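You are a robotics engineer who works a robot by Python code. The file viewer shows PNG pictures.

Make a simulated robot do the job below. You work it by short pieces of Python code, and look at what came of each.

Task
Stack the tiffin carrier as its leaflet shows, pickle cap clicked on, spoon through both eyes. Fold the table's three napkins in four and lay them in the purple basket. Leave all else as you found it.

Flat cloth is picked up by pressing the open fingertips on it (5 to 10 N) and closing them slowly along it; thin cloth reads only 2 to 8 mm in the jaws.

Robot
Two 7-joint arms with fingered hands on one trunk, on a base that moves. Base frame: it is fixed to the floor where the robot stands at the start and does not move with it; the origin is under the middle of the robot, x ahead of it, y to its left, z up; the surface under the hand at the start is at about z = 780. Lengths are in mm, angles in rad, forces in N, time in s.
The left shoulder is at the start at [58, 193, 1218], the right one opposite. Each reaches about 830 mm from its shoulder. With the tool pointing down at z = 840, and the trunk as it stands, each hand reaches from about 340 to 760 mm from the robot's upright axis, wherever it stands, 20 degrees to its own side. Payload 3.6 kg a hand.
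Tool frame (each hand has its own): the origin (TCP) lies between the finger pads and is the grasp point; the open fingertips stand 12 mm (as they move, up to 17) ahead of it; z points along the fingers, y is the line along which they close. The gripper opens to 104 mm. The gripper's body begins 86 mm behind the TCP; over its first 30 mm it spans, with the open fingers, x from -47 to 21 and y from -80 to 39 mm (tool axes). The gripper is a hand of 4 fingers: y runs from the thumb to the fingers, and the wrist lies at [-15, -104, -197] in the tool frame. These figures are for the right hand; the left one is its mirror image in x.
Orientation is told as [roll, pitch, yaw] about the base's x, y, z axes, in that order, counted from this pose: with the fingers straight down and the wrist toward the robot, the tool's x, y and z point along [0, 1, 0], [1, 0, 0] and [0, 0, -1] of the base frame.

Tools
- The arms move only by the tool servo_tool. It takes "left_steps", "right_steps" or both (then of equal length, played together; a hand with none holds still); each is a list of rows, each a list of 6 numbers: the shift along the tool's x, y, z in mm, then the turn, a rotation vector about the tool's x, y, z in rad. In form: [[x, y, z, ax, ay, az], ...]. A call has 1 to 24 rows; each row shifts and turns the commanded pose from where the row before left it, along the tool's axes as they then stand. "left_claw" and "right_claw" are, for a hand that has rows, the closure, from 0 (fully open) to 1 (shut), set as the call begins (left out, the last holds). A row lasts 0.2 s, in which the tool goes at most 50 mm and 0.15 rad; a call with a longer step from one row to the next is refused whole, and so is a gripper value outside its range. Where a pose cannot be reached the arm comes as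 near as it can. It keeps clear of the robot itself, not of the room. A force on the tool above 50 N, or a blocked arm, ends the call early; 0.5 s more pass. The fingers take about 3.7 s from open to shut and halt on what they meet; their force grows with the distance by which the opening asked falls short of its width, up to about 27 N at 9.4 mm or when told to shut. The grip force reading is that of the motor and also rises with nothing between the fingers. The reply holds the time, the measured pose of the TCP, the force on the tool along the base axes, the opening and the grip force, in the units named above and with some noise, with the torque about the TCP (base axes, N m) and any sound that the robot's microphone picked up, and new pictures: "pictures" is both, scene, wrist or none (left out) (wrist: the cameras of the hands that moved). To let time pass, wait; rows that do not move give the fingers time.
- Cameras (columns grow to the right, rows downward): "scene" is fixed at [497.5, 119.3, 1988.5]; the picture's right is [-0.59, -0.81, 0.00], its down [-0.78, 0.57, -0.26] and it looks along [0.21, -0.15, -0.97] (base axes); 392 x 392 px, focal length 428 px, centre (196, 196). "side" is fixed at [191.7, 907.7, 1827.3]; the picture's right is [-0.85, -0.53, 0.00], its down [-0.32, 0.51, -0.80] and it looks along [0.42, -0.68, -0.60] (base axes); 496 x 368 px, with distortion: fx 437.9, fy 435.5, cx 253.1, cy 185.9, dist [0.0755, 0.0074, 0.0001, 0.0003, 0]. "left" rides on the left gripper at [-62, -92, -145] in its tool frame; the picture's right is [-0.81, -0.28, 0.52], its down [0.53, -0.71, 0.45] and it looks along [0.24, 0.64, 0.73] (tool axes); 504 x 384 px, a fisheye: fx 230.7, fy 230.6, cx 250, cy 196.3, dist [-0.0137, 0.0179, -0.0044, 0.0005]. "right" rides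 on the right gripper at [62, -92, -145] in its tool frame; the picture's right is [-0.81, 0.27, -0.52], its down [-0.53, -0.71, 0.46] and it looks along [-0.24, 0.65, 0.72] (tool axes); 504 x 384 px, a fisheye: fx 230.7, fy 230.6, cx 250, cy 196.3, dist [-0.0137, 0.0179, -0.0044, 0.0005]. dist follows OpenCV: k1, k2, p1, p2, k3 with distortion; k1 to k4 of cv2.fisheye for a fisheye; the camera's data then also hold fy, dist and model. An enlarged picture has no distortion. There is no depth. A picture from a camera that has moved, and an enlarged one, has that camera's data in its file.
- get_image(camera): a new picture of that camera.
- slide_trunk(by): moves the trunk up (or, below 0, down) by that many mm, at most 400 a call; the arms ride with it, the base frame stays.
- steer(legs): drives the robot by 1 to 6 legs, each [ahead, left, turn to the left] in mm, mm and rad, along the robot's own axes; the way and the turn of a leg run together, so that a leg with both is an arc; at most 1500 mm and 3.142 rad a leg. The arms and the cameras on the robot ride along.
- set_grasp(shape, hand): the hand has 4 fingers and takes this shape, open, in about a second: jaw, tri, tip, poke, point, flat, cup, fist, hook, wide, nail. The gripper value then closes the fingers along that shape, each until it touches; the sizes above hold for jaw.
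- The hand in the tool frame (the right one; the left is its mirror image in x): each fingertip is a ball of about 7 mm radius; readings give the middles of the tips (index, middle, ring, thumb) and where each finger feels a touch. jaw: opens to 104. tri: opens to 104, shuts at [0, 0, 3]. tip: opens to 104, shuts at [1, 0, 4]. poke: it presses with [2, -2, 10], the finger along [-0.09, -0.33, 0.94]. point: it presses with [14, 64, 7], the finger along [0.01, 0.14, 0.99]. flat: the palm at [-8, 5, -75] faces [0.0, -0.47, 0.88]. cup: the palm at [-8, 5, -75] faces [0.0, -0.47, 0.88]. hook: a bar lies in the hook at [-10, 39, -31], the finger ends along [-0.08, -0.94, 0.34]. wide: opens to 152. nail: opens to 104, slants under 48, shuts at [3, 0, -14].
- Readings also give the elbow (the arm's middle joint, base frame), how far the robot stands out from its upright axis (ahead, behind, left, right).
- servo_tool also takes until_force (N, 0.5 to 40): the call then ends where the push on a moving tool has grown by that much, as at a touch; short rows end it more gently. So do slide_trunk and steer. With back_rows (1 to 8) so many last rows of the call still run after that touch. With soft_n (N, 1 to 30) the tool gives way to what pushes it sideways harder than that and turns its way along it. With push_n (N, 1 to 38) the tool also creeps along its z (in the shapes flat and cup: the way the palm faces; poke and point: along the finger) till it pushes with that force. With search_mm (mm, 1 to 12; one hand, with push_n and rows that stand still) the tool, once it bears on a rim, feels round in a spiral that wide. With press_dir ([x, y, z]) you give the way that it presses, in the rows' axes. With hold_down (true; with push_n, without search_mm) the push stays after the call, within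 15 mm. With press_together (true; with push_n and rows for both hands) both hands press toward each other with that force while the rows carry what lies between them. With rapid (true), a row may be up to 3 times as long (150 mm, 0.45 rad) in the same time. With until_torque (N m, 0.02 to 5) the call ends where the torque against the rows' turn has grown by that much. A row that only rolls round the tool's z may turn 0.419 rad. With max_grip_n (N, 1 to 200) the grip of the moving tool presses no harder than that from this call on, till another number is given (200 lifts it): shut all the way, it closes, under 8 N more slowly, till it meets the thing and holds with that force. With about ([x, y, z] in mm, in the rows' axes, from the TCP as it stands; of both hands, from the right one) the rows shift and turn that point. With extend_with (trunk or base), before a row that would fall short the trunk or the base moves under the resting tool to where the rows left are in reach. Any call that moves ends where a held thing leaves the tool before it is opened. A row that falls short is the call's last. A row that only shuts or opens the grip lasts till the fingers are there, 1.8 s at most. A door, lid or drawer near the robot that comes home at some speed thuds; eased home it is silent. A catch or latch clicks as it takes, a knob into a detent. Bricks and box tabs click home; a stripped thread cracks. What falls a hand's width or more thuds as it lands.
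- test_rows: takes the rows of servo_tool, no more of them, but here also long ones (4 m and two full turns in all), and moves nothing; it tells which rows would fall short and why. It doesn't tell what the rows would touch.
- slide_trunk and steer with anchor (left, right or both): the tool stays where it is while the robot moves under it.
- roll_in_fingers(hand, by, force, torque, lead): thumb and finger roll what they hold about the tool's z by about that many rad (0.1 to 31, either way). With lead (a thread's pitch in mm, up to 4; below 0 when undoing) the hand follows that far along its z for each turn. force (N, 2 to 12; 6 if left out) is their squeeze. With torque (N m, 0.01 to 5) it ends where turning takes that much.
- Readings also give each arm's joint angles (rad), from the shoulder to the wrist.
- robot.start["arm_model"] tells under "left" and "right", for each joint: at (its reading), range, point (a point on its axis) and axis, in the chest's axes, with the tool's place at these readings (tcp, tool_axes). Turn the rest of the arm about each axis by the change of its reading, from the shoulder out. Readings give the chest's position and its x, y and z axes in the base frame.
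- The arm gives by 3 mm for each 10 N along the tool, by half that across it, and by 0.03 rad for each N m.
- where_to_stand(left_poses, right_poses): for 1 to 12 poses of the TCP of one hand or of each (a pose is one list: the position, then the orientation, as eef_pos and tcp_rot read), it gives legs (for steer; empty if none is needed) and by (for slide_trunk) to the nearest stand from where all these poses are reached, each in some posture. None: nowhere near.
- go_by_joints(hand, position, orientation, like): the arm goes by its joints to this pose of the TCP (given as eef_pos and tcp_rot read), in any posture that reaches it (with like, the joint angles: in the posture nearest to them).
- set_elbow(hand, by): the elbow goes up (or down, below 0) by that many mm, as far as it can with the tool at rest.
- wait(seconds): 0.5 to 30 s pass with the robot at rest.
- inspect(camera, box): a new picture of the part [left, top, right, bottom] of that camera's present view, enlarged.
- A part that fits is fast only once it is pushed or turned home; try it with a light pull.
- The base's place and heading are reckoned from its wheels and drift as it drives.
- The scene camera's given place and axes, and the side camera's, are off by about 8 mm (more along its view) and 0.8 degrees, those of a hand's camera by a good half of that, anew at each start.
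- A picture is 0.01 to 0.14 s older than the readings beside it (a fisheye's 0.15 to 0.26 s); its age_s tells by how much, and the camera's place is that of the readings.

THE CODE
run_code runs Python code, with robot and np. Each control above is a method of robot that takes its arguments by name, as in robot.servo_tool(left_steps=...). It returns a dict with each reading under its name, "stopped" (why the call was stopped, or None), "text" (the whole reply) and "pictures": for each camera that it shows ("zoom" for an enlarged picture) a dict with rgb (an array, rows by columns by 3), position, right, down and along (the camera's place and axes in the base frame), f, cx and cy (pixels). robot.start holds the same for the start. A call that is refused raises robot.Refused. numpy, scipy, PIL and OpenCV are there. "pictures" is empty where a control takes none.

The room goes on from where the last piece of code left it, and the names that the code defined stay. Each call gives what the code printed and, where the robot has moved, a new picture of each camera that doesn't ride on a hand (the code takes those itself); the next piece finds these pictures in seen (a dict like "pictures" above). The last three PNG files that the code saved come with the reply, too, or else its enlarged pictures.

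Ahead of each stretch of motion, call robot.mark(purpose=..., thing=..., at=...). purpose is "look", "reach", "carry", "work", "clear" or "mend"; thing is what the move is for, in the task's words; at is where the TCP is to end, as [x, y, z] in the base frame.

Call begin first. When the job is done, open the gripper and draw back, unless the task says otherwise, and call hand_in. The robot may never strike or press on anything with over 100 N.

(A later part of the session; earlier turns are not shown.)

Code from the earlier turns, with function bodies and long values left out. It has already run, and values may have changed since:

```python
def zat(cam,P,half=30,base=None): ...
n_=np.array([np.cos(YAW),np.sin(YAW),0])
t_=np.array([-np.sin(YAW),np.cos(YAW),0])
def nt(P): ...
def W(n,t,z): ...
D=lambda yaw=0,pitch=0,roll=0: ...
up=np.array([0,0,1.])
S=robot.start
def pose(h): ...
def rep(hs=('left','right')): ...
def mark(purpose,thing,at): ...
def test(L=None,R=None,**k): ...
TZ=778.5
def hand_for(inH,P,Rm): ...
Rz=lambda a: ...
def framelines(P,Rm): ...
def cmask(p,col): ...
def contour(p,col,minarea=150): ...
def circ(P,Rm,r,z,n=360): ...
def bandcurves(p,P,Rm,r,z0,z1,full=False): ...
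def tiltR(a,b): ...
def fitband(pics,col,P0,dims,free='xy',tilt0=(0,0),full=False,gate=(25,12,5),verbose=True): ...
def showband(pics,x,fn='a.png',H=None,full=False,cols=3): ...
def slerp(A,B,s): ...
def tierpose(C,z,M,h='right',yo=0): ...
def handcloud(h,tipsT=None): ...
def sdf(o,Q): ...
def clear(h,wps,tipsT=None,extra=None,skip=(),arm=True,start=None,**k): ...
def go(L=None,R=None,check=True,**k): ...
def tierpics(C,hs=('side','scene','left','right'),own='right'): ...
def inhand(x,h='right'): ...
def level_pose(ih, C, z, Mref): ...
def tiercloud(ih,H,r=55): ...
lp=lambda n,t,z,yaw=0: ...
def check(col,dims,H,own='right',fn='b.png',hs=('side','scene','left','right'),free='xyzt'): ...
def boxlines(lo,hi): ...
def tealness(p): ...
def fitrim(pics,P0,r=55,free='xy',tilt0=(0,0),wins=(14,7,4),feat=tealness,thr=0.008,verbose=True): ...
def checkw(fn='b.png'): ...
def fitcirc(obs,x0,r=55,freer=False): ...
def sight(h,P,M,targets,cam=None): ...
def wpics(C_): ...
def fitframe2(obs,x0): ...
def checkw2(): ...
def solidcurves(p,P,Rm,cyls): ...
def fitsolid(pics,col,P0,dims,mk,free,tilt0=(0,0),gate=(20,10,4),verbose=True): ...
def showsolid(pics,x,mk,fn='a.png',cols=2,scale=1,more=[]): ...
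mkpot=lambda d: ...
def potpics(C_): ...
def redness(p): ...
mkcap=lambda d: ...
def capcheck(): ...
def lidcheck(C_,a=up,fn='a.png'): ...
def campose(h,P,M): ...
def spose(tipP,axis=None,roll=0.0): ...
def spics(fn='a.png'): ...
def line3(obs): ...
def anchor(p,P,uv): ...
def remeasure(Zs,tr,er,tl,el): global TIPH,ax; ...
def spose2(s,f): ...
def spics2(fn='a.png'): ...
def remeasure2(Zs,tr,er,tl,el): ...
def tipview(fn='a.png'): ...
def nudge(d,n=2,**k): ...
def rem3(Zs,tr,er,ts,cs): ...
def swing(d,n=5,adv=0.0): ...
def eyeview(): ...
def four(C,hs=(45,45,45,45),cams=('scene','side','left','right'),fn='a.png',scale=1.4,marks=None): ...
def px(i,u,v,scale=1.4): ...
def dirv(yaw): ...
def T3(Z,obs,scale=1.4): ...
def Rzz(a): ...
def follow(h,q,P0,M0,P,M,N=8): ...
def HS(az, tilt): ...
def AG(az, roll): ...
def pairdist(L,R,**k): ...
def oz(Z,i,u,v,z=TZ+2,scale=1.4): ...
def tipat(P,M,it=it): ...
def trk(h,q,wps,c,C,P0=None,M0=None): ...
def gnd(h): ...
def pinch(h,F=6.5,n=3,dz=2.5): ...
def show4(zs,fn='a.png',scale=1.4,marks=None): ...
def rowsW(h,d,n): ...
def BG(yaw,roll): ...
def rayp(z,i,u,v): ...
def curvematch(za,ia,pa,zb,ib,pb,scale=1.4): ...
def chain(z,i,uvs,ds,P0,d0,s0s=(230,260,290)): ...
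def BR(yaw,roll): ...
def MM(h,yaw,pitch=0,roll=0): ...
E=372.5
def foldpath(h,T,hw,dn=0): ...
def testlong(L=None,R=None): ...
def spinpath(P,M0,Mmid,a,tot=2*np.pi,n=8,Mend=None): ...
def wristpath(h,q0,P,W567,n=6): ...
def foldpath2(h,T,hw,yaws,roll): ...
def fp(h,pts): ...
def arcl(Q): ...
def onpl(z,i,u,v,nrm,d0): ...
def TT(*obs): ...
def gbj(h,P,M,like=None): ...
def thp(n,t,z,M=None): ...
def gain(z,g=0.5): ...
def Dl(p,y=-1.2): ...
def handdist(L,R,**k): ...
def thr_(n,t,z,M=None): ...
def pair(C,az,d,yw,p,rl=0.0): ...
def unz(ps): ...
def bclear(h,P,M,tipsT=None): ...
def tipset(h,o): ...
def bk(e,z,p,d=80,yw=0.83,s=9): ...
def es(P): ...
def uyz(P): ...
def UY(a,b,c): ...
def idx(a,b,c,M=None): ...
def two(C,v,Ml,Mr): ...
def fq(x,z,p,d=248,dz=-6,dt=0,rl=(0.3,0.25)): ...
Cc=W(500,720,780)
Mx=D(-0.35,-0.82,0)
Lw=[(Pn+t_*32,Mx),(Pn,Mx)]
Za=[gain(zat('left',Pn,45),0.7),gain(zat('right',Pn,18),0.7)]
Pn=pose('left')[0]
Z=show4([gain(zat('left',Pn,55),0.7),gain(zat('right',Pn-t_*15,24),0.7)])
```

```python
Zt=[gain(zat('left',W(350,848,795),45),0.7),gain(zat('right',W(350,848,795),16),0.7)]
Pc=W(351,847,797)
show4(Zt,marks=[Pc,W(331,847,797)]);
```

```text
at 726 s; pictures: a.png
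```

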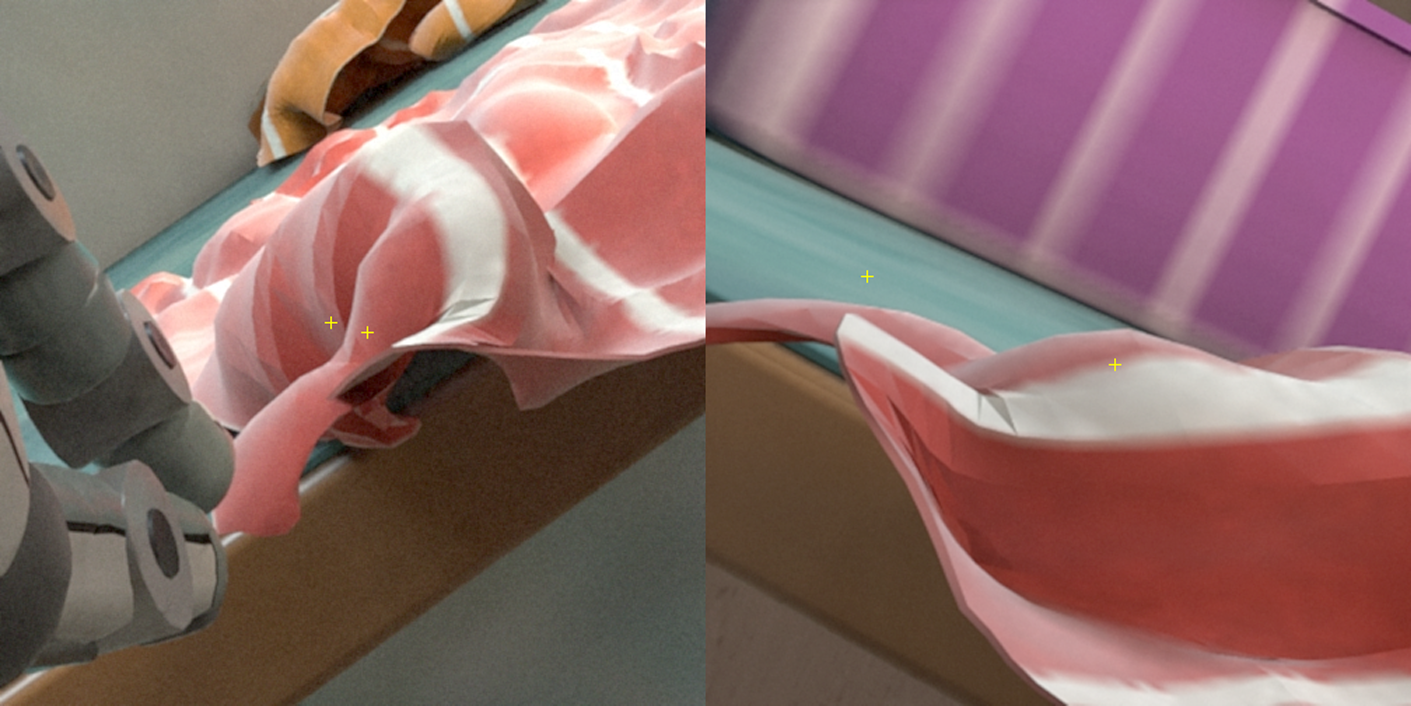

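```python
T3(Zt,{0:(397,346),1:(850,316)}); T3(Zt,{0:(470,305),1:(1000,410)})
_=curvematch(Zt[0],0,[(478,260),(470,205),(425,170),(400,140)],Zt[1],1,[(1000,410),(1080,410),(1150,400),(1250,405),(1411,390)])
_=curvematch(Zt[0],0,[(352,330),(362,270),(400,210),(335,372),(270,410),(240,470)],Zt[1],1,[(706,302),(820,303),(900,312),(990,352),(1060,338),(1130,330),(1200,350)])
```

```text
[329.9 845.1 793.6] [0.2, 0.2]
[334.8 834.1 791.5] [0.3, 0.3]
(478, 260) -> (1099, 407) [338. 830. 795.] 0.0
(470, 205) -> (1233, 404) [344. 825. 800.] 0.0
(425, 170) -> (1367, 394) [354. 825. 806.] 0.0
(400, 140) -> (1411, 390) [358. 825. 809.] 1.3
(352, 330) -> (1024, 345) [343. 846. 796.] 0.0
(362, 270) -> (1118, 331) [345. 841. 801.] 0.0
(400, 210) -> (1193, 348) [345. 833. 804.] 0.7
(335, 372) -> (892, 311) [337. 852. 794.] 0.0
(270, 410) -> (981, 348) [350. 860. 792.] 0.0
(240, 470) -> (812, 303) [343. 868. 790.] 0.0
at 726 s; pictures: none, as the robot has not moved
```

```python
Pn=W(349,841,797)-Mx[:,2]*4.5
mark('mend','red napkin',Pn)
go([(W(322,868,795),Mx),(Pn-n_*18+t_*8-up*4,Mx),(Pn,Mx)],lc=1-32/104,v=8,show=False)
Za=[gain(zat('left',Pn,45),0.7),gain(zat('right',Pn,18),0.7)]
go([(Pn,Mx)],lc=1.0,N=7,max_grip_n=15); print(S['left_fingertips'])
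Z=show4(Za+[gain(zat('left',Pn,45),0.7),gain(zat('right',Pn,18),0.7)])
```

```text
left nt [345.6 841.5 799.6] rpy [0.003, -0.822, -0.351] F [-0.2  1.  -0.5] T [-0.1, -0.09, -0.15] open 0.0 g 15.2 q [-0.0, 0.75, -0.78, 2.02, -1.73, -0.64, 2.05] el [   8.7 1140.1  987. ]
t 731.7 stopped: None [("left joints allow a turn about the tool's z of", [4.538, -0.873])]
[[-2.0, 5.6, 5.1], [8.9, -1.5, -59.3], [25.2, -4.1, -66.5], [0.1, -6.7, 4.5]]
at 732 s; pictures: scene, side, a.png
```

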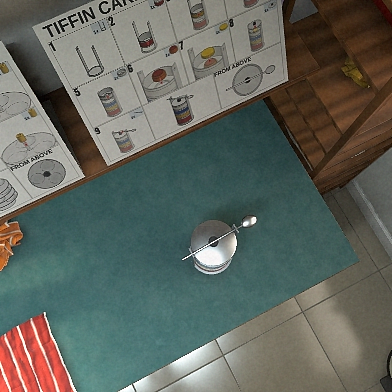

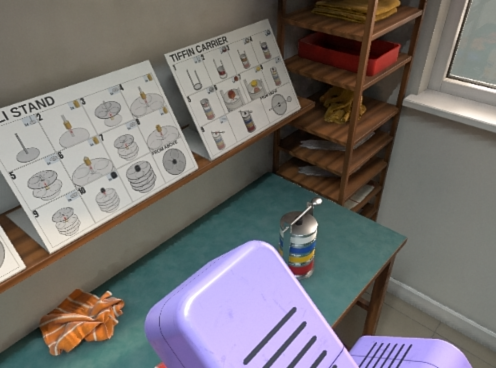

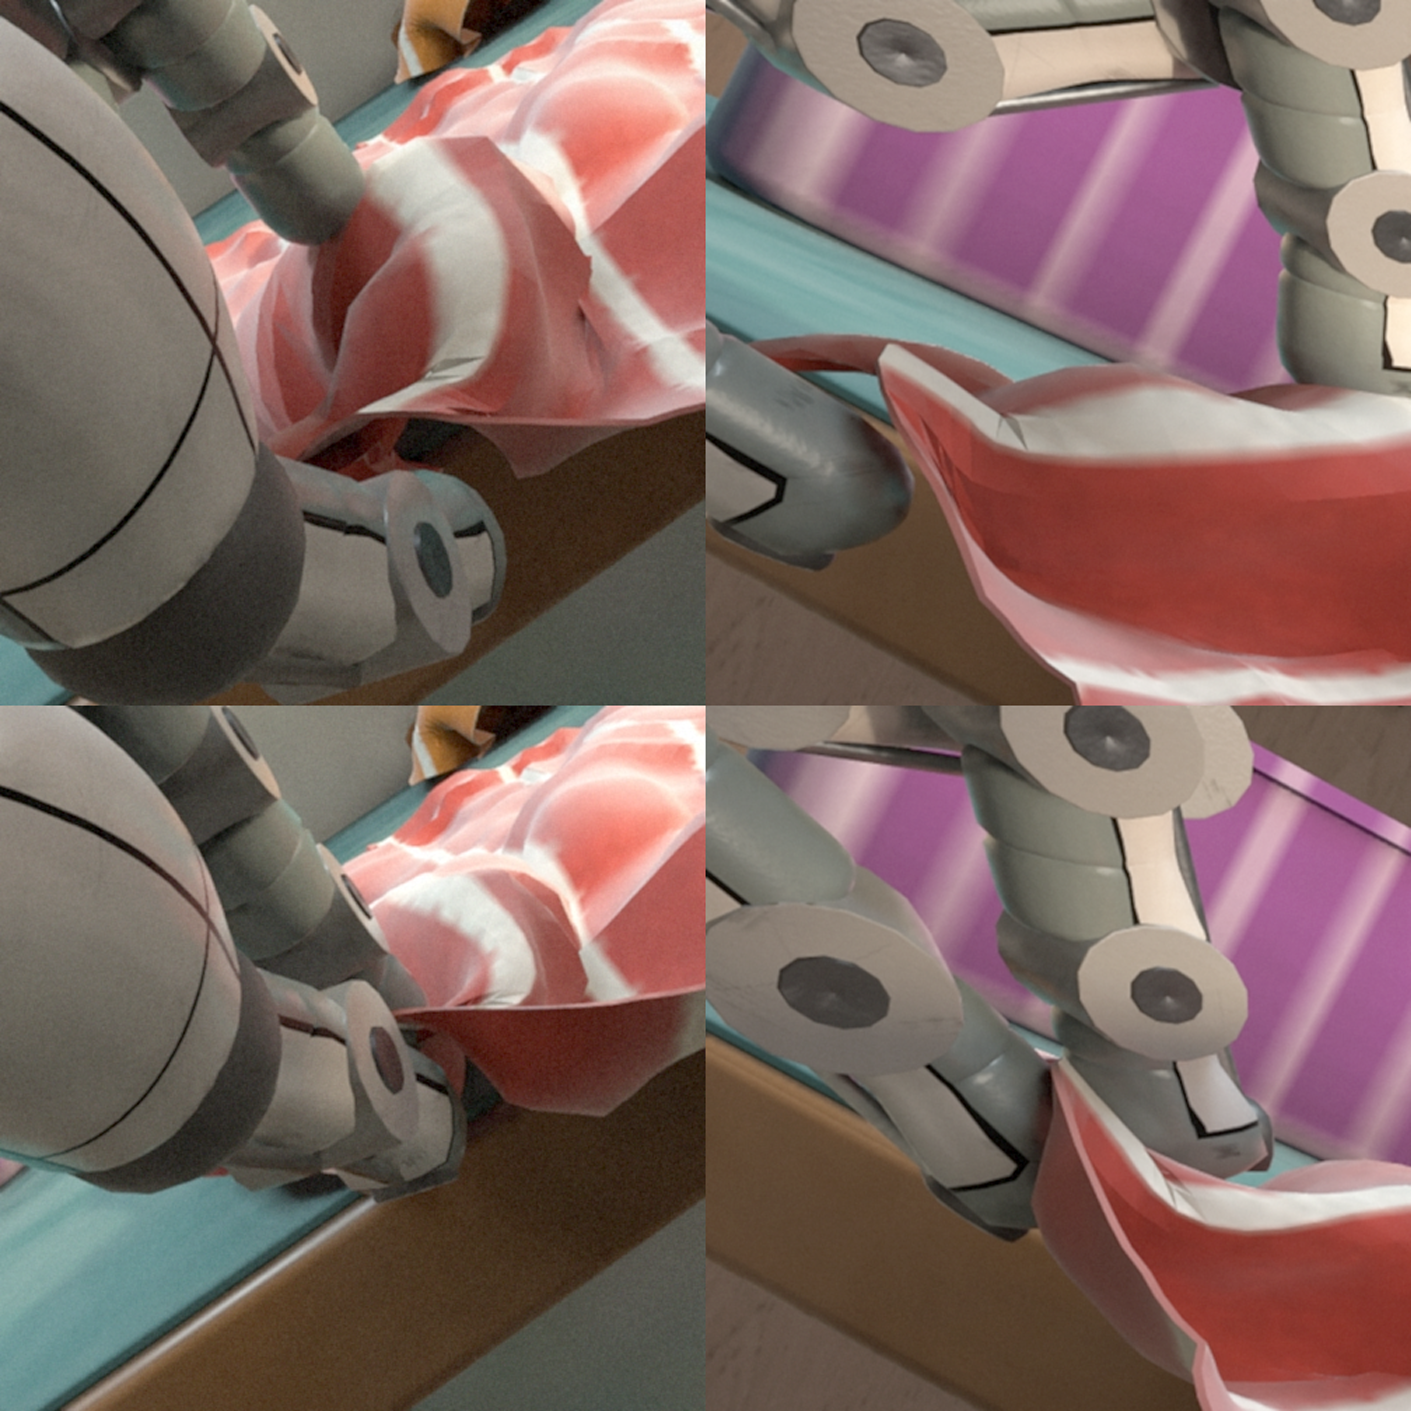

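```python
mark('work','red napkin',W(335,862,815))
go([(W(335,862,812),D(-0.3,-0.75,-0.1))],v=7,hold=2); rep(['right']); print(S['left_fingertips'])
Pn=pose('left')[0]
Z=show4([gain(zat('left',Pn,75),0.7),gain(zat('right',Pn-t_*25,35),0.7)])
```

```text
left nt [335.1 861.7 812.7] rpy [-0.091, -0.752, -0.303] F [-0.   0.9 -0.5] T [-0.11, -0.07, -0.15] open 0.0 g 15.0 q [-0.06, 0.86, -0.72, 2.13, -1.59, -0.6, 2.05] el [   8.6 1167.4 1014. ]
t 733.4 stopped: None [('left_mean force', [-0.04, 0.86, -0.5]), ('right_mean force', [0.03, 0.05, 0.28]), ("left joints allow a turn about the tool's z of", [4.712, -1.047])]
right nt [352.4 592.7 799.9] rpy [0.148, -0.848, 0.198] F [0.1 0.  0.4] T [-0.01, 0.06, -0.01] open 0.0 g 14.7 q [-0.32, 0.03, 0.13, 1.98, -0.98, 0.48, 1.11] el [-105.7  545.3  965. ]
t 733.4 stopped: None [('left_mean force', [-0.04, 0.86, -0.5]), ('right_mean force', [0.03, 0.05, 0.28]), ("left joints allow a turn about the tool's z of", [4.712, -1.047])]
[[-2.0, 5.6, 5.1], [8.9, -1.5, -59.3], [25.2, -4.1, -66.5], [0.1, -6.7, 4.5]]
at 733 s; pictures: scene, side, a.png
```

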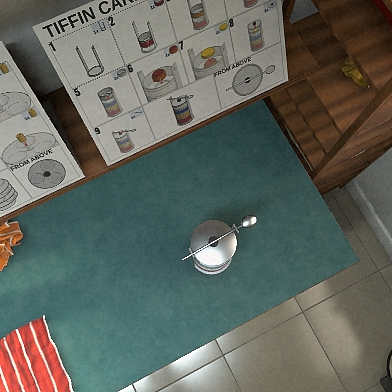

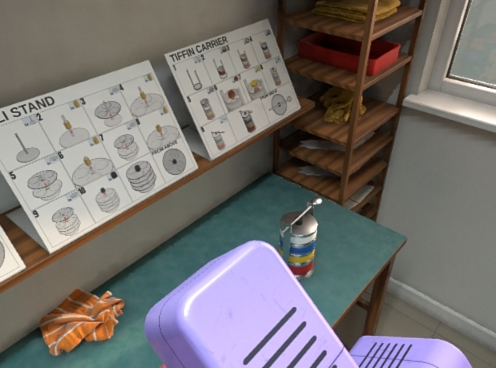

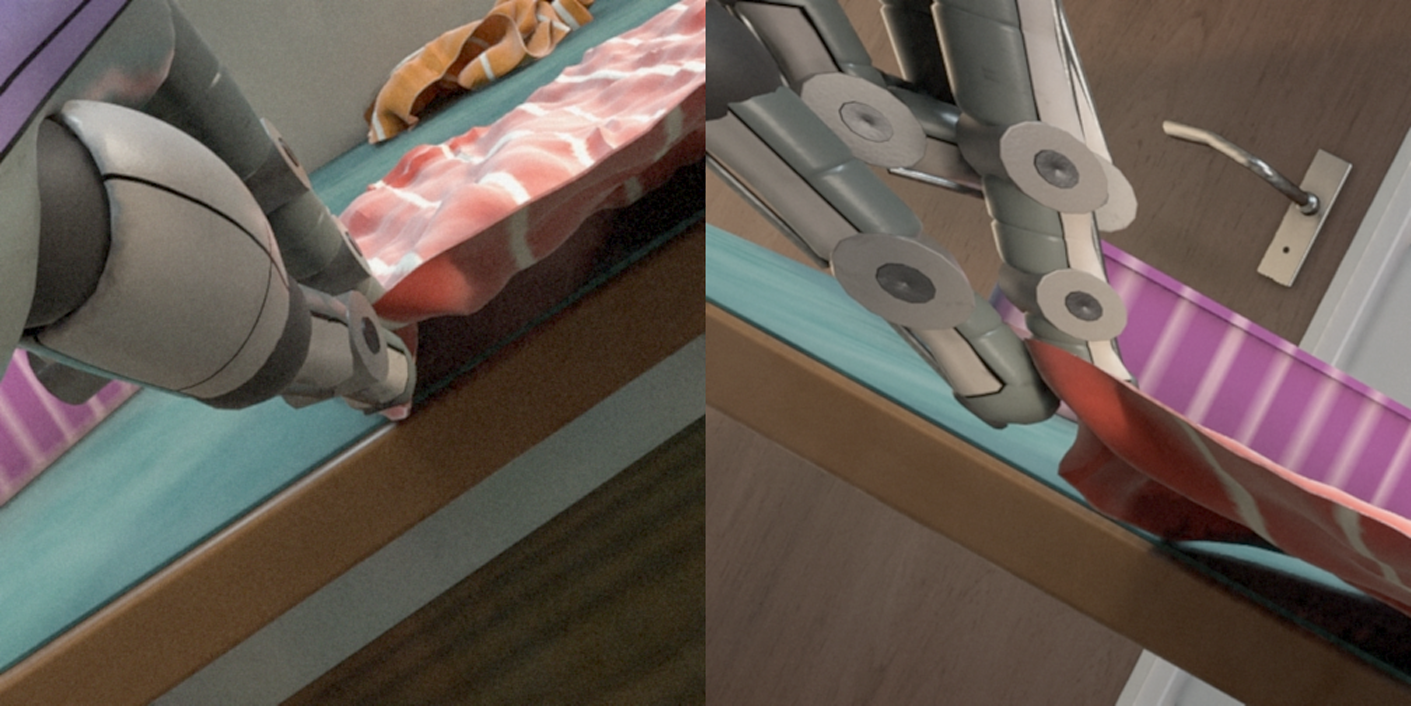

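```python
T=724
ps=[fq(-15,60,-0.65,270,4,rl=(0.15,0.18)),fq(25,150,-0.3,270,0,rl=(0.25,0.22)),fq(45,250,0.05,271,-2),fq(5,312,0.3,272,-3),fq(-52,300,0.56,272,-4),fq(-56,266,0.58,272,-4),fq(-20,262,0.42,272,-4),fq(40,258,0.12,272,-4)]
L,R=unz(ps); testlong(L,R); test(L,R,v=26,w=0.09)
mark('work','red napkin',R[-1][0])
go(L[:5],R[:5],v=26,w=0.09,hold=2,show=False); go(L[5:],R[5:],v=16,w=0.08,hold=2)
Cc=W(E,720,850)
Z=show4([gain(zat('left',Cc+up*60,90),0.7),gain(zat('right',Cc+up*60,90),0.7),gain(zat('left',W(E,760,760),70),0.7),gain(zat('right',W(E,700,760),70),0.7)])
```

```text
left hand would fall short: row 2, 3, 4, 5, 6, 7 (row 2: joint 4 at its end (1 is at the shoulder); short by 11.0 mm and 0.035 rad; another posture of the arm reaches the last pose; with extend_with the robot looks for a place from which the rows are in reach)
24 rows left hand would fall short: row 7, 8, 9, 10, 11, 12, 13, 14 (row 7: joint 4 at its end (1 is at the shoulder); short by 24.0 mm and 0.087 rad; another posture of the arm reaches the last pose; with extend_with the robot looks for a place from which the rows are in reach)
right hand would fall short: row 7, 8, 9, 10, 11, 12, 13, 14, 15 (row 7: joint 4 at its end (1 is at the shoulder); short by 18.0 mm and 0.052 rad; another posture of the arm reaches the last pose; with extend_with the robot looks for a place from which the rows are in reach)
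left fingertips at the last pose, as now bent (base frame): [[551.0, 779.0, 1029.0], [562.0, 806.0, 1087.0], [568.0, 822.0, 1089.0], [540.0, 785.0, 1030.0]]
right fingertips at the last pose, as now bent (base frame): [[505.0, 516.0, 1034.0], [505.0, 492.0, 1092.0], [504.0, 472.0, 1095.0], [492.0, 514.0, 1035.0]]
Traceback (most recent call last):
  File "code363", line 5, in <module>
    go(L[:5],R[:5],v=26,w=0.09,hold=2,show=False); go(L[5:],R[5:],v=16,w=0.08,hold=2)
    ~~^^^^^^^^^^^^^^^^^^^^^^^^^^^^^^^^^^^^^^^^^^^
  File "code27", line 44, in go
    if 'every row is in reach' not in tx: raise RuntimeError(tx)
                                          ^^^^^^^^^^^^^^^^^^^^^^
RuntimeError: left hand would fall short: row 7, 8, 9, 10, 11, 12, 13, 14, 15 (row 7: joint 4 at its end (1 is at the shoulder); short by 23.0 mm and 0.087 rad; another posture of the arm reaches the last pose; with extend_with the robot looks for a place from which the rows are in reach)
right hand would fall short: row 7, 8, 9, 10, 11, 12, 13, 14, 15 (row 7: joint 4 at its end (1 is at the shoulder); short by 13.0 mm and 0.035 rad; another posture of the arm reaches the last pose; with extend_with the robot looks for a place from which the rows are in reach)
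left fingertips at the last pose, as now bent (base frame): [[458.0, 797.0, 1069.0], [492.0, 813.0, 1122.0], [499.0, 829.0, 1125.0], [449.0, 802.0, 1076.0]]
right fingertips at the last pose, as now bent (base frame): [[411.0, 531.0, 1074.0], [436.0, 507.0, 1127.0], [437.0, 488.0, 1130.0], [400.0, 528.0, 1080.0]]
at 733 s; pictures: scene, side
```

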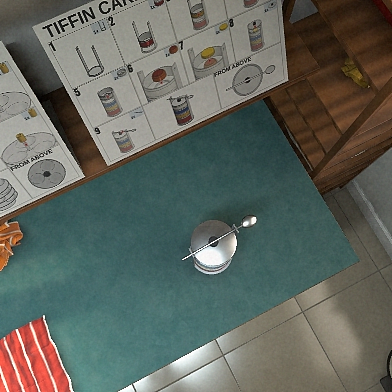

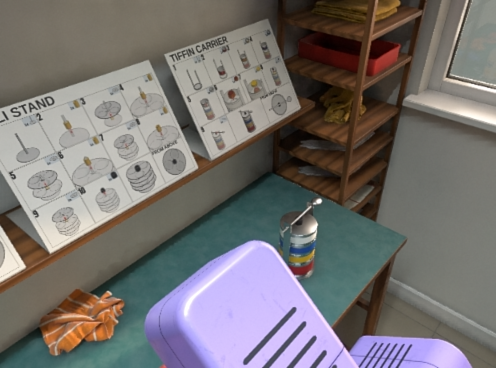

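```python
ps=[fq(25,75,-0.55,270,4,rl=(0.2,0.2)),fq(90,155,-0.25,270,0),fq(100,245,0.02,271,-2),fq(45,308,0.22,272,-3),fq(-52,300,0.62,272,-4),fq(-56,266,0.62,272,-4),fq(-20,262,0.46,272,-4),fq(42,258,0.14,272,-4)]
L,R=unz(ps); testlong(L,R)
go(L[:5],R[:5],v=26,w=0.09,hold=2,show=False); go(L[5:],R[5:],v=16,w=0.08,hold=2)
Cc=W(E,720,850)
Z=show4([gain(zat('left',Cc+up*60,90),0.7),gain(zat('right',Cc+up*60,90),0.7),gain(zat('left',W(E,760,760),70),0.7),gain(zat('right',W(E,700,760),70),0.7)])
```

```text
every row is in reach
left nt [ 413.7  859.8 1033.7] rpy [-0.3, 0.145, -0.255] F [ 0.2 -0.3  0.5] T [0.07, 0.06, 0.0] open 0.0 g 15.3 q [1.43, 1.03, -0.9, 2.35, 1.24, -1.39, 1.06] el [ 251.2 1195.  1141. ]
right nt [ 413.7  588.1 1037.6] rpy [0.251, 0.148, 0.202] F [ 0.1 -0.1  0.1] T [0.0, 0.04, 0.0] open 0.0 g 15.3 q [1.36, 1.16, -0.8, 2.36, 1.28, -1.39, 0.99] el [ 204.1  276.6 1153. ]
t 741.3 stopped: None [('left_mean force', [0.12, -0.23, 0.55]), ('right_mean force', [0.15, -0.03, 0.15]), ("left joints allow a turn about the tool's z of", [3.84, -2.618]), ("right joints allow a turn about the tool's z of", [2.618, -3.84])]
at 742 s; pictures: scene, side, a.png
```

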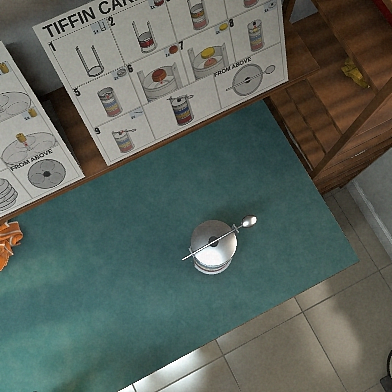

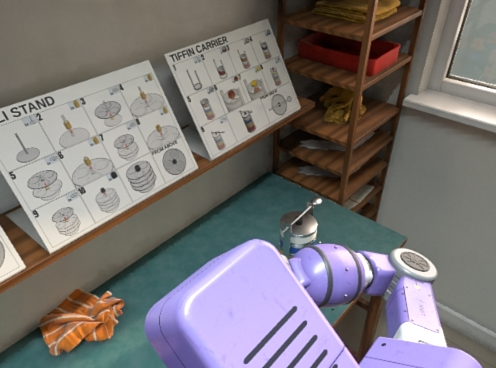

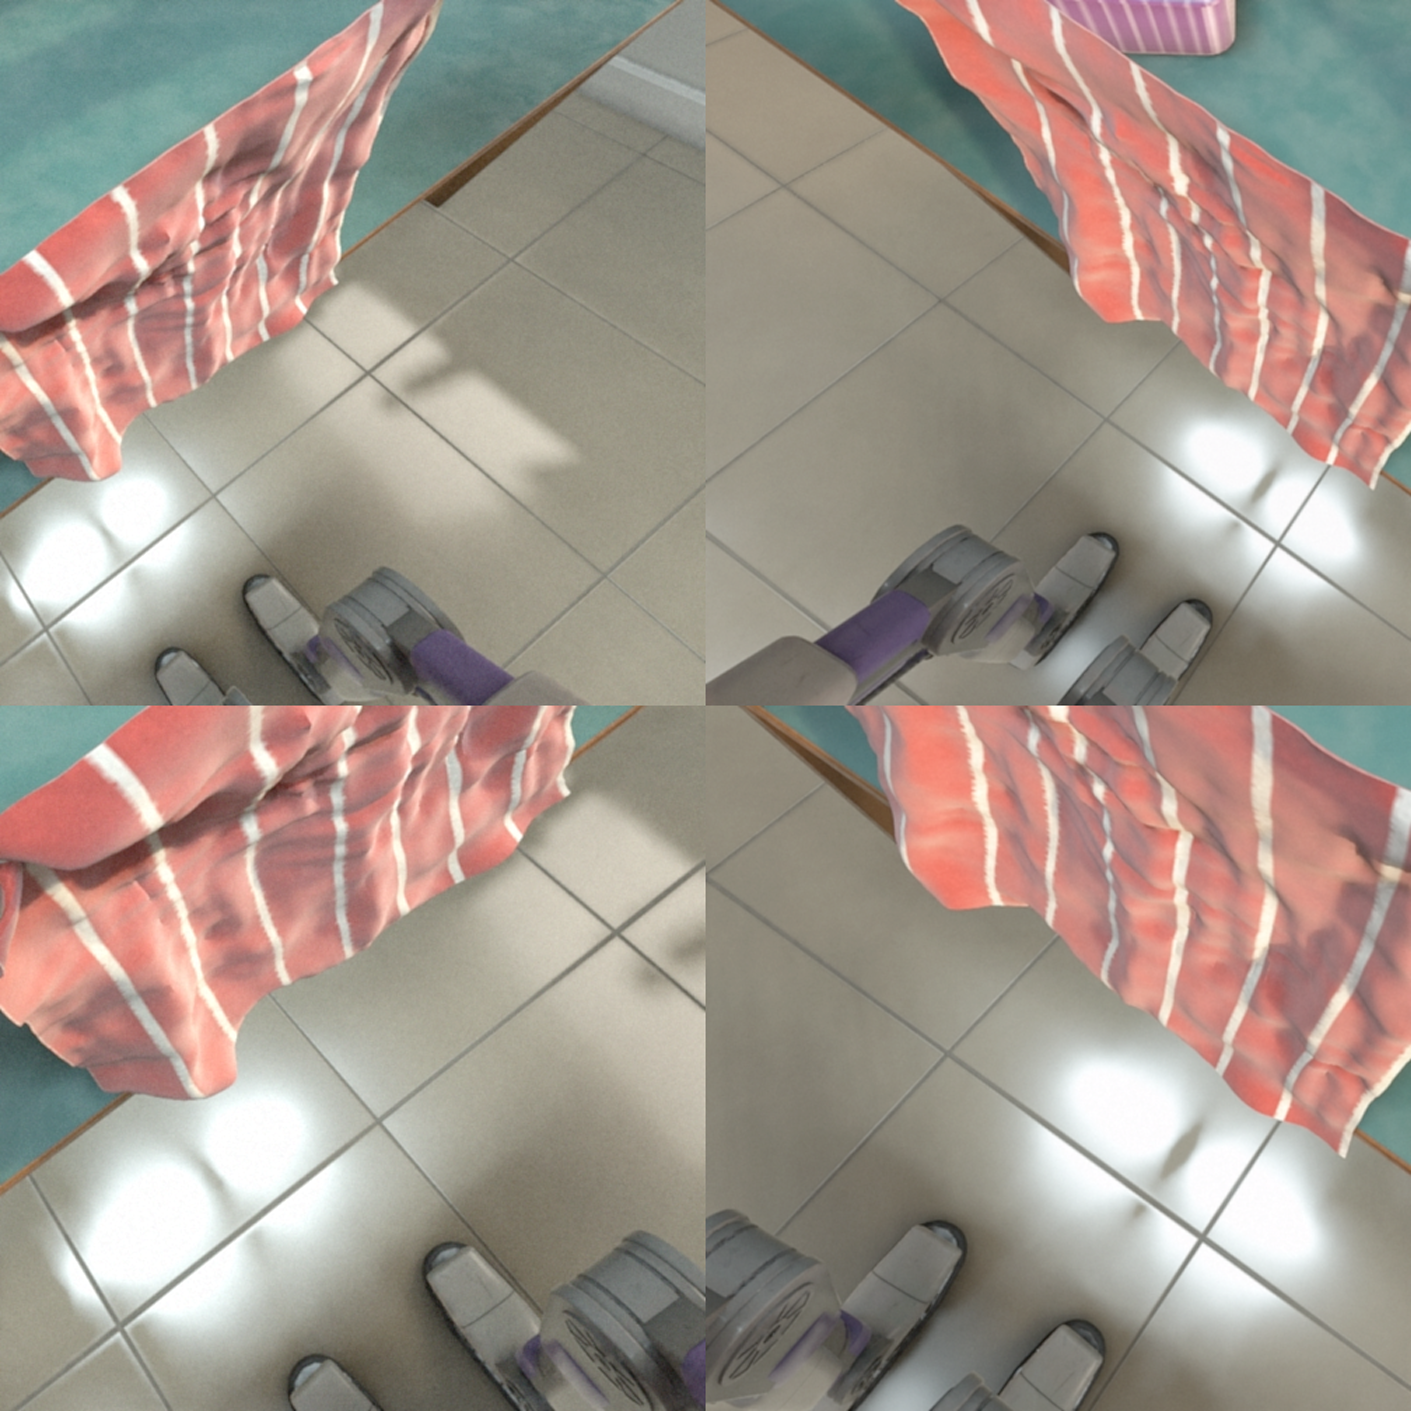

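```python
for a,b in [((198,1097),(906,865)),((236,1040),(995,905)),((286,983),(1051,927)),((348,955),(1105,975)),((405,913),(1166,1023)),((460,880),(1224,1073)),((520,838),(1281,1120)),((569,795),(1345,1156))]: T3(Z,{2:a,3:b})
Z2=show4([gain(zat('left',W(E,850,775),28),0.7),gain(zat('right',W(E,840,775),22),0.7),gain(zat('left',pose('left')[0]-up*40,70),0.7),gain(zat('right',pose('left')[0]-up*40,40),0.7)])
```

```text
[350.2 826.6 779.8] [0.1, 0.1]
[360.2 791.1 751.2] [0.5, 0.5]
[365.9 755.3 766.1] [0.6, 0.6]
[360.9 719.1 757.9] [1.1, 1.1]
[359.8 679.1 751.8] [0.5, 0.5]
[356.8 639.5 740.8] [0.6, 0.6]
[354.4 600.4 744.7] [0.1, 0.1]
[357.1 561.9 744.1] [0.8, 0.8]
at 742 s; pictures: a.png
```

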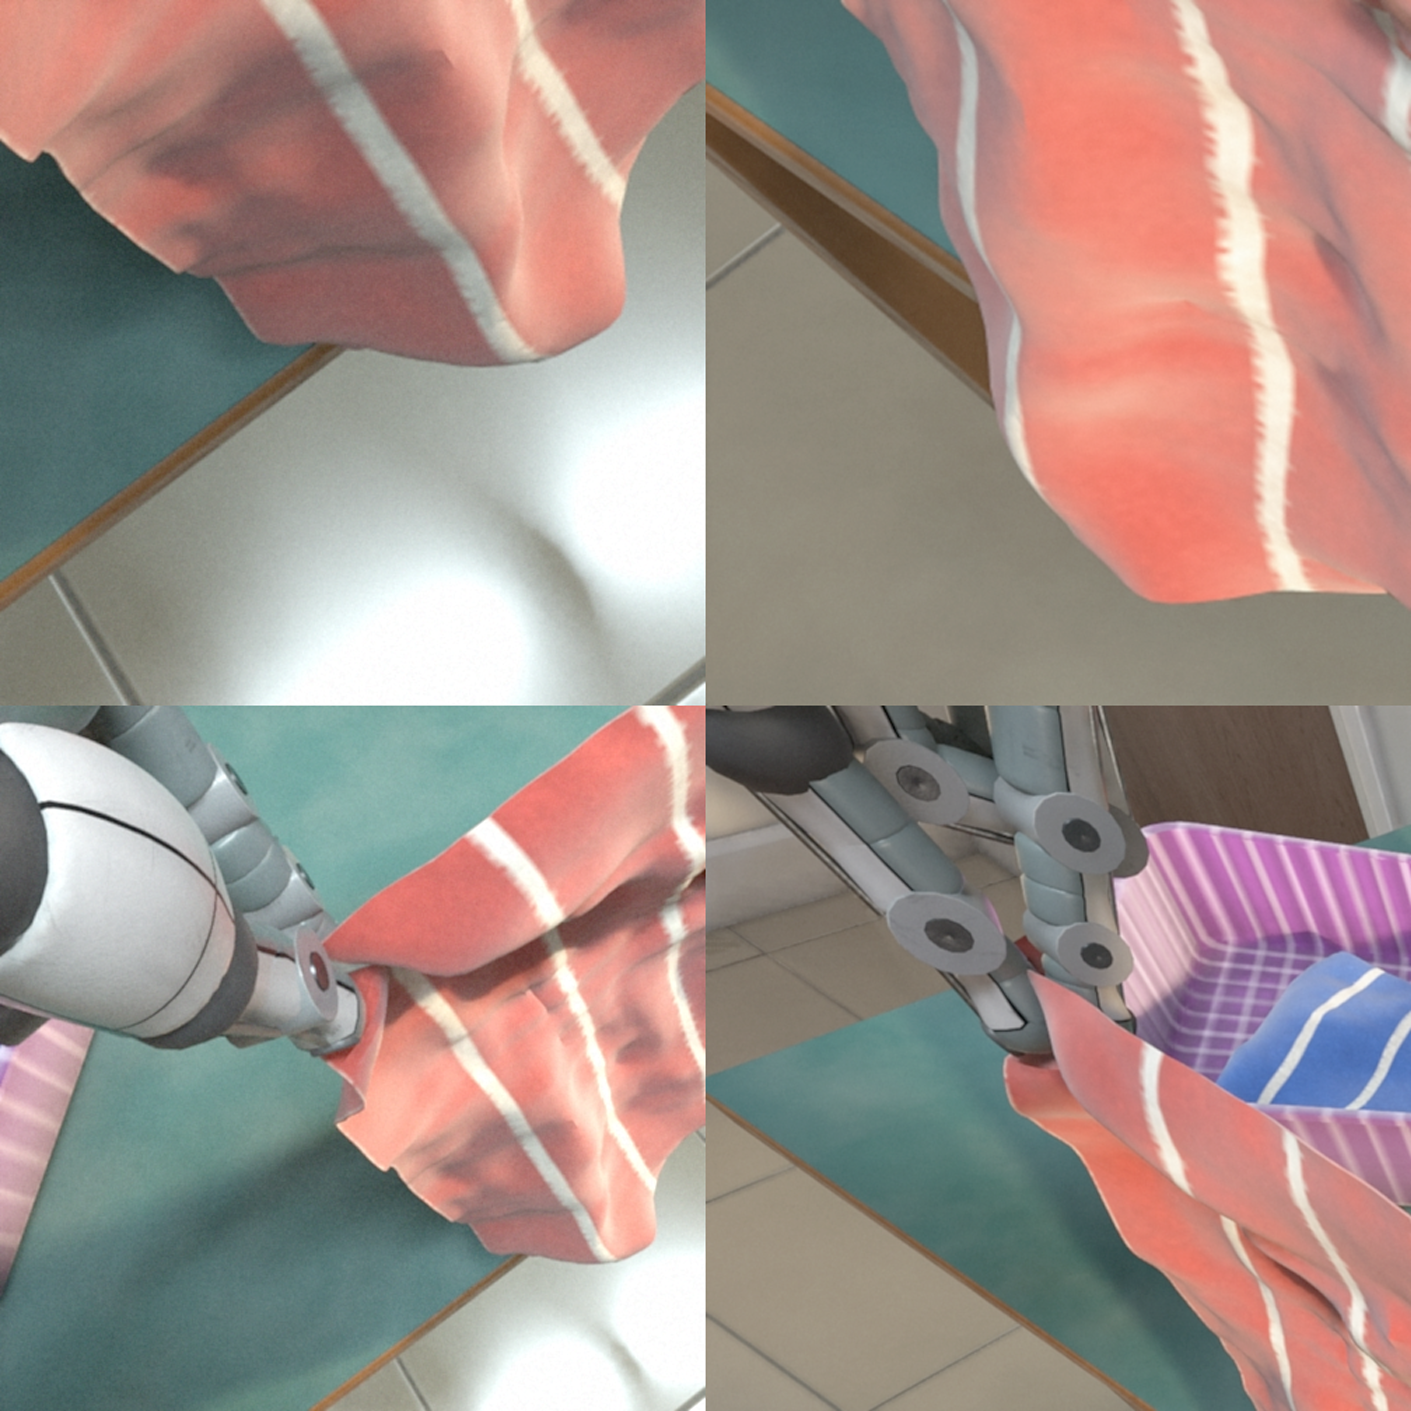

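```python
ps=[fq(5,259,0.32,273,-5),fq(-8,251,0.4,273,-24),fq(10,248,0.3,274,-27),fq(50,245,0.1,274,-27)]
L,R=unz(ps)
go(L,R,v=14,w=0.08,hold=2)
Z=show4([gain(zat('left',W(E,840,775),30),0.7),gain(zat('right',W(E,820,775),24),0.7),gain(zat('left',W(E,760,760),70),0.7),gain(zat('right',W(E,700,760),70),0.7)])
```

```text
left nt [ 422.5  860.6 1010.6] rpy [-0.305, 0.098, -0.254] F [ 0.1 -1.   0.4] T [0.02, 0.05, -0.02] open 0.0 g 14.9 q [1.35, 1.04, -0.91, 2.35, 1.13, -1.3, 1.04] el [ 240.6 1198.4 1130. ]
right nt [ 423.2  587.  1037.2] rpy [0.253, 0.099, 0.202] F [0.1 1.2 0.3] T [-0.04, 0.06, -0.01] open 0.0 g 15.4 q [1.33, 1.17, -0.78, 2.36, 1.24, -1.35, 0.97] el [ 200.  276. 1151.]
t 744.1 stopped: None [('left_mean force', [0.08, -1.02, 0.36]), ('right_mean force', [0.48, 1.02, 0.16]), ("left joints allow a turn about the tool's z of", [3.84, -1.92]), ("right joints allow a turn about the tool's z of", [2.618, -3.84])]
at 744 s; pictures: scene, side, a.png
```

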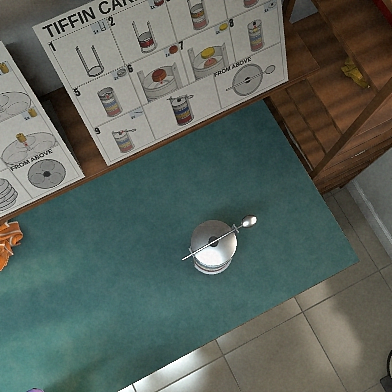

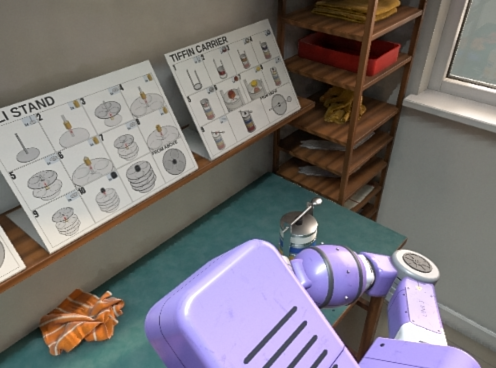

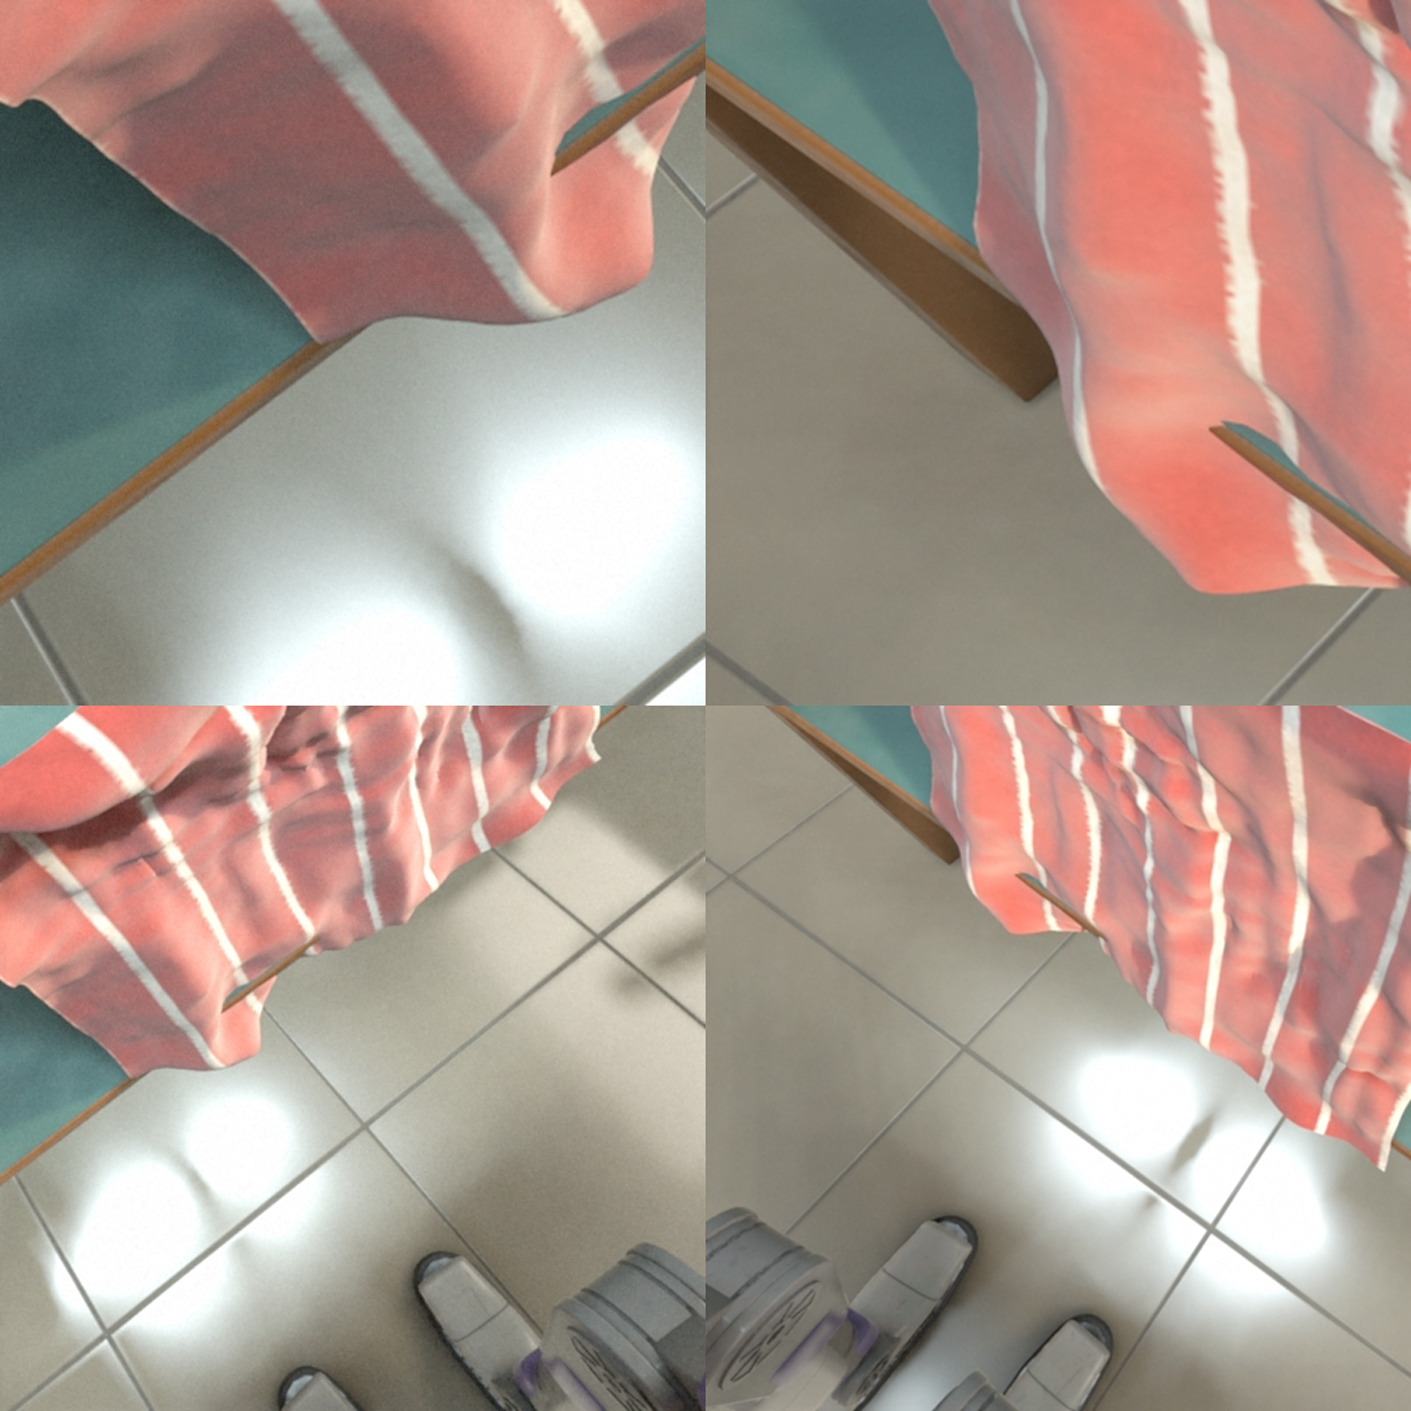

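```python
T3(Z,{0:(545,318),1:(1103,490)}); T3(Z,{0:(645,170),1:(1322,585)})
for a,b in [((380,928),(1148,1003)),((433,890),(1206,1045)),((487,852),(1264,1088)),((549,805),(1321,1133)),((600,760),(1386,1170))]: T3(Z,{2:a,3:b})
print(nt(oz(Z,0,322,343,776)))
```

```text
[352.2 804.7 752. ] [0.1, 0.1]
[361.8 766.9 730.9] [0.4, 0.4]
[357.5 694.2 751. ] [0.4, 0.4]
[357.  655.9 744. ] [0.8, 0.8]
[356.  616.6 739. ] [1.2, 1.2]
[354.6 577.6 747.7] [0.5, 0.5]
[357.1 538.  748.3] [1.2, 1.2]
[369.8 843.  776. ]
at 744 s; pictures: none, as the robot has not moved
```

```python
def f2(l,r,p,dt=0,d=272,rl=(0.3,0.22)):
    return (W(E+l[0],T+dt+d/2,TZ+l[1]),MM('left',0.25,p,rl[0])),(W(E+r[0],T+dt-d/2,TZ+r[1]),MM('right',0.2,p,rl[1]))
away=[f2((60,224),(62,250),0.08),f2((100,198),(104,224),0.05),f2((127,163),(133,186),0.05),f2((160,124),(168,143),0.1),f2((188,98),(200,112),0.1)]
back=[f2((140,110),(150,126),0.0,-12),f2((60,76),(62,84),-0.2,-27),f2((18,38),(16,40),-0.38,-34),f2((2,21),(-2,21),-0.48,-36)]
L,R=unz(away+back); testlong(L,R); pairdist(L,R,v=20); clear('left',L); clear('right',R)
mark('work','red napkin',R[-1][0])
go(*unz(away),v=18,w=0.08,show=False); rep()
go(*unz(back),v=16,w=0.08)
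Cc=W(430,690,785)
Z=show4([gain(zat('left',Cc,120),0.7),gain(zat('right',Cc,120),0.7),gain(zat('left',W(E,810,775),60),0.7),gain(zat('right',W(E,570,775),60),0.7)])
```

```text
every row is in reach
[274, 273, 273, 273, 273, 272, 272, 272, 272, 272, 272, 272, 273, 273, 273, 272, 272, 272, 272, 272, 272, 272, 272, 272, 272]
left 13 rows; clearances {'table': (5, 12, 24)} max q4 2.32 ikerr 0.0
right 14 rows; clearances {'table': (6, 13, 24)} max q4 2.34 ikerr 0.0
left nt [560.4 861.  876.4] rpy [-0.295, 0.096, -0.25] F [ 0.1 -0.5  0.5] T [0.02, 0.03, 0.0] open 0.0 g 15.3 q [1.28, 0.75, -1.06, 1.66, 1.01, -1.0, 0.65] el [ 285.  1132.3 1071. ]
right nt [572.4 587.8 891.4] rpy [0.218, 0.096, 0.193] F [-0.   0.3  0.1] T [0.01, 0.01, 0.0] open 0.0 g 14.9 q [1.27, 0.8, -0.97, 1.67, 0.98, -1.08, 0.62] el [ 265.2  346.5 1078. ]
t 747.4 stopped: None [("left joints allow a turn about the tool's z of", [1.571, -2.443]), ("right joints allow a turn about the tool's z of", [2.443, -1.571])]
left nt [374.3 823.1 800.4] rpy [-0.304, -0.473, -0.243] F [0.1 0.3 0.1] T [-0.04, 0.03, -0.11] open 0.0 g 14.5 q [0.23, 0.84, -0.8, 2.15, -0.61, -0.49, 1.45] el [  68.2 1161.2  995. ]
right nt [371.2 551.4 799.4] rpy [0.225, -0.478, 0.204] F [0.1 0.5 0.2] T [0.0, 0.04, 0.0] open 0.0 g 15.0 q [-0.11, 1.03, -0.41, 2.13, -0.9, -0.33, 1.82] el [  14.   295.4 1057. ]
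t 751.3 stopped: None [("left joints allow a turn about the tool's z of", [5.061, -1.571]), ("right joints allow a turn about the tool's z of", [2.269, -4.538])]
at 751 s; pictures: scene, side, a.png
```

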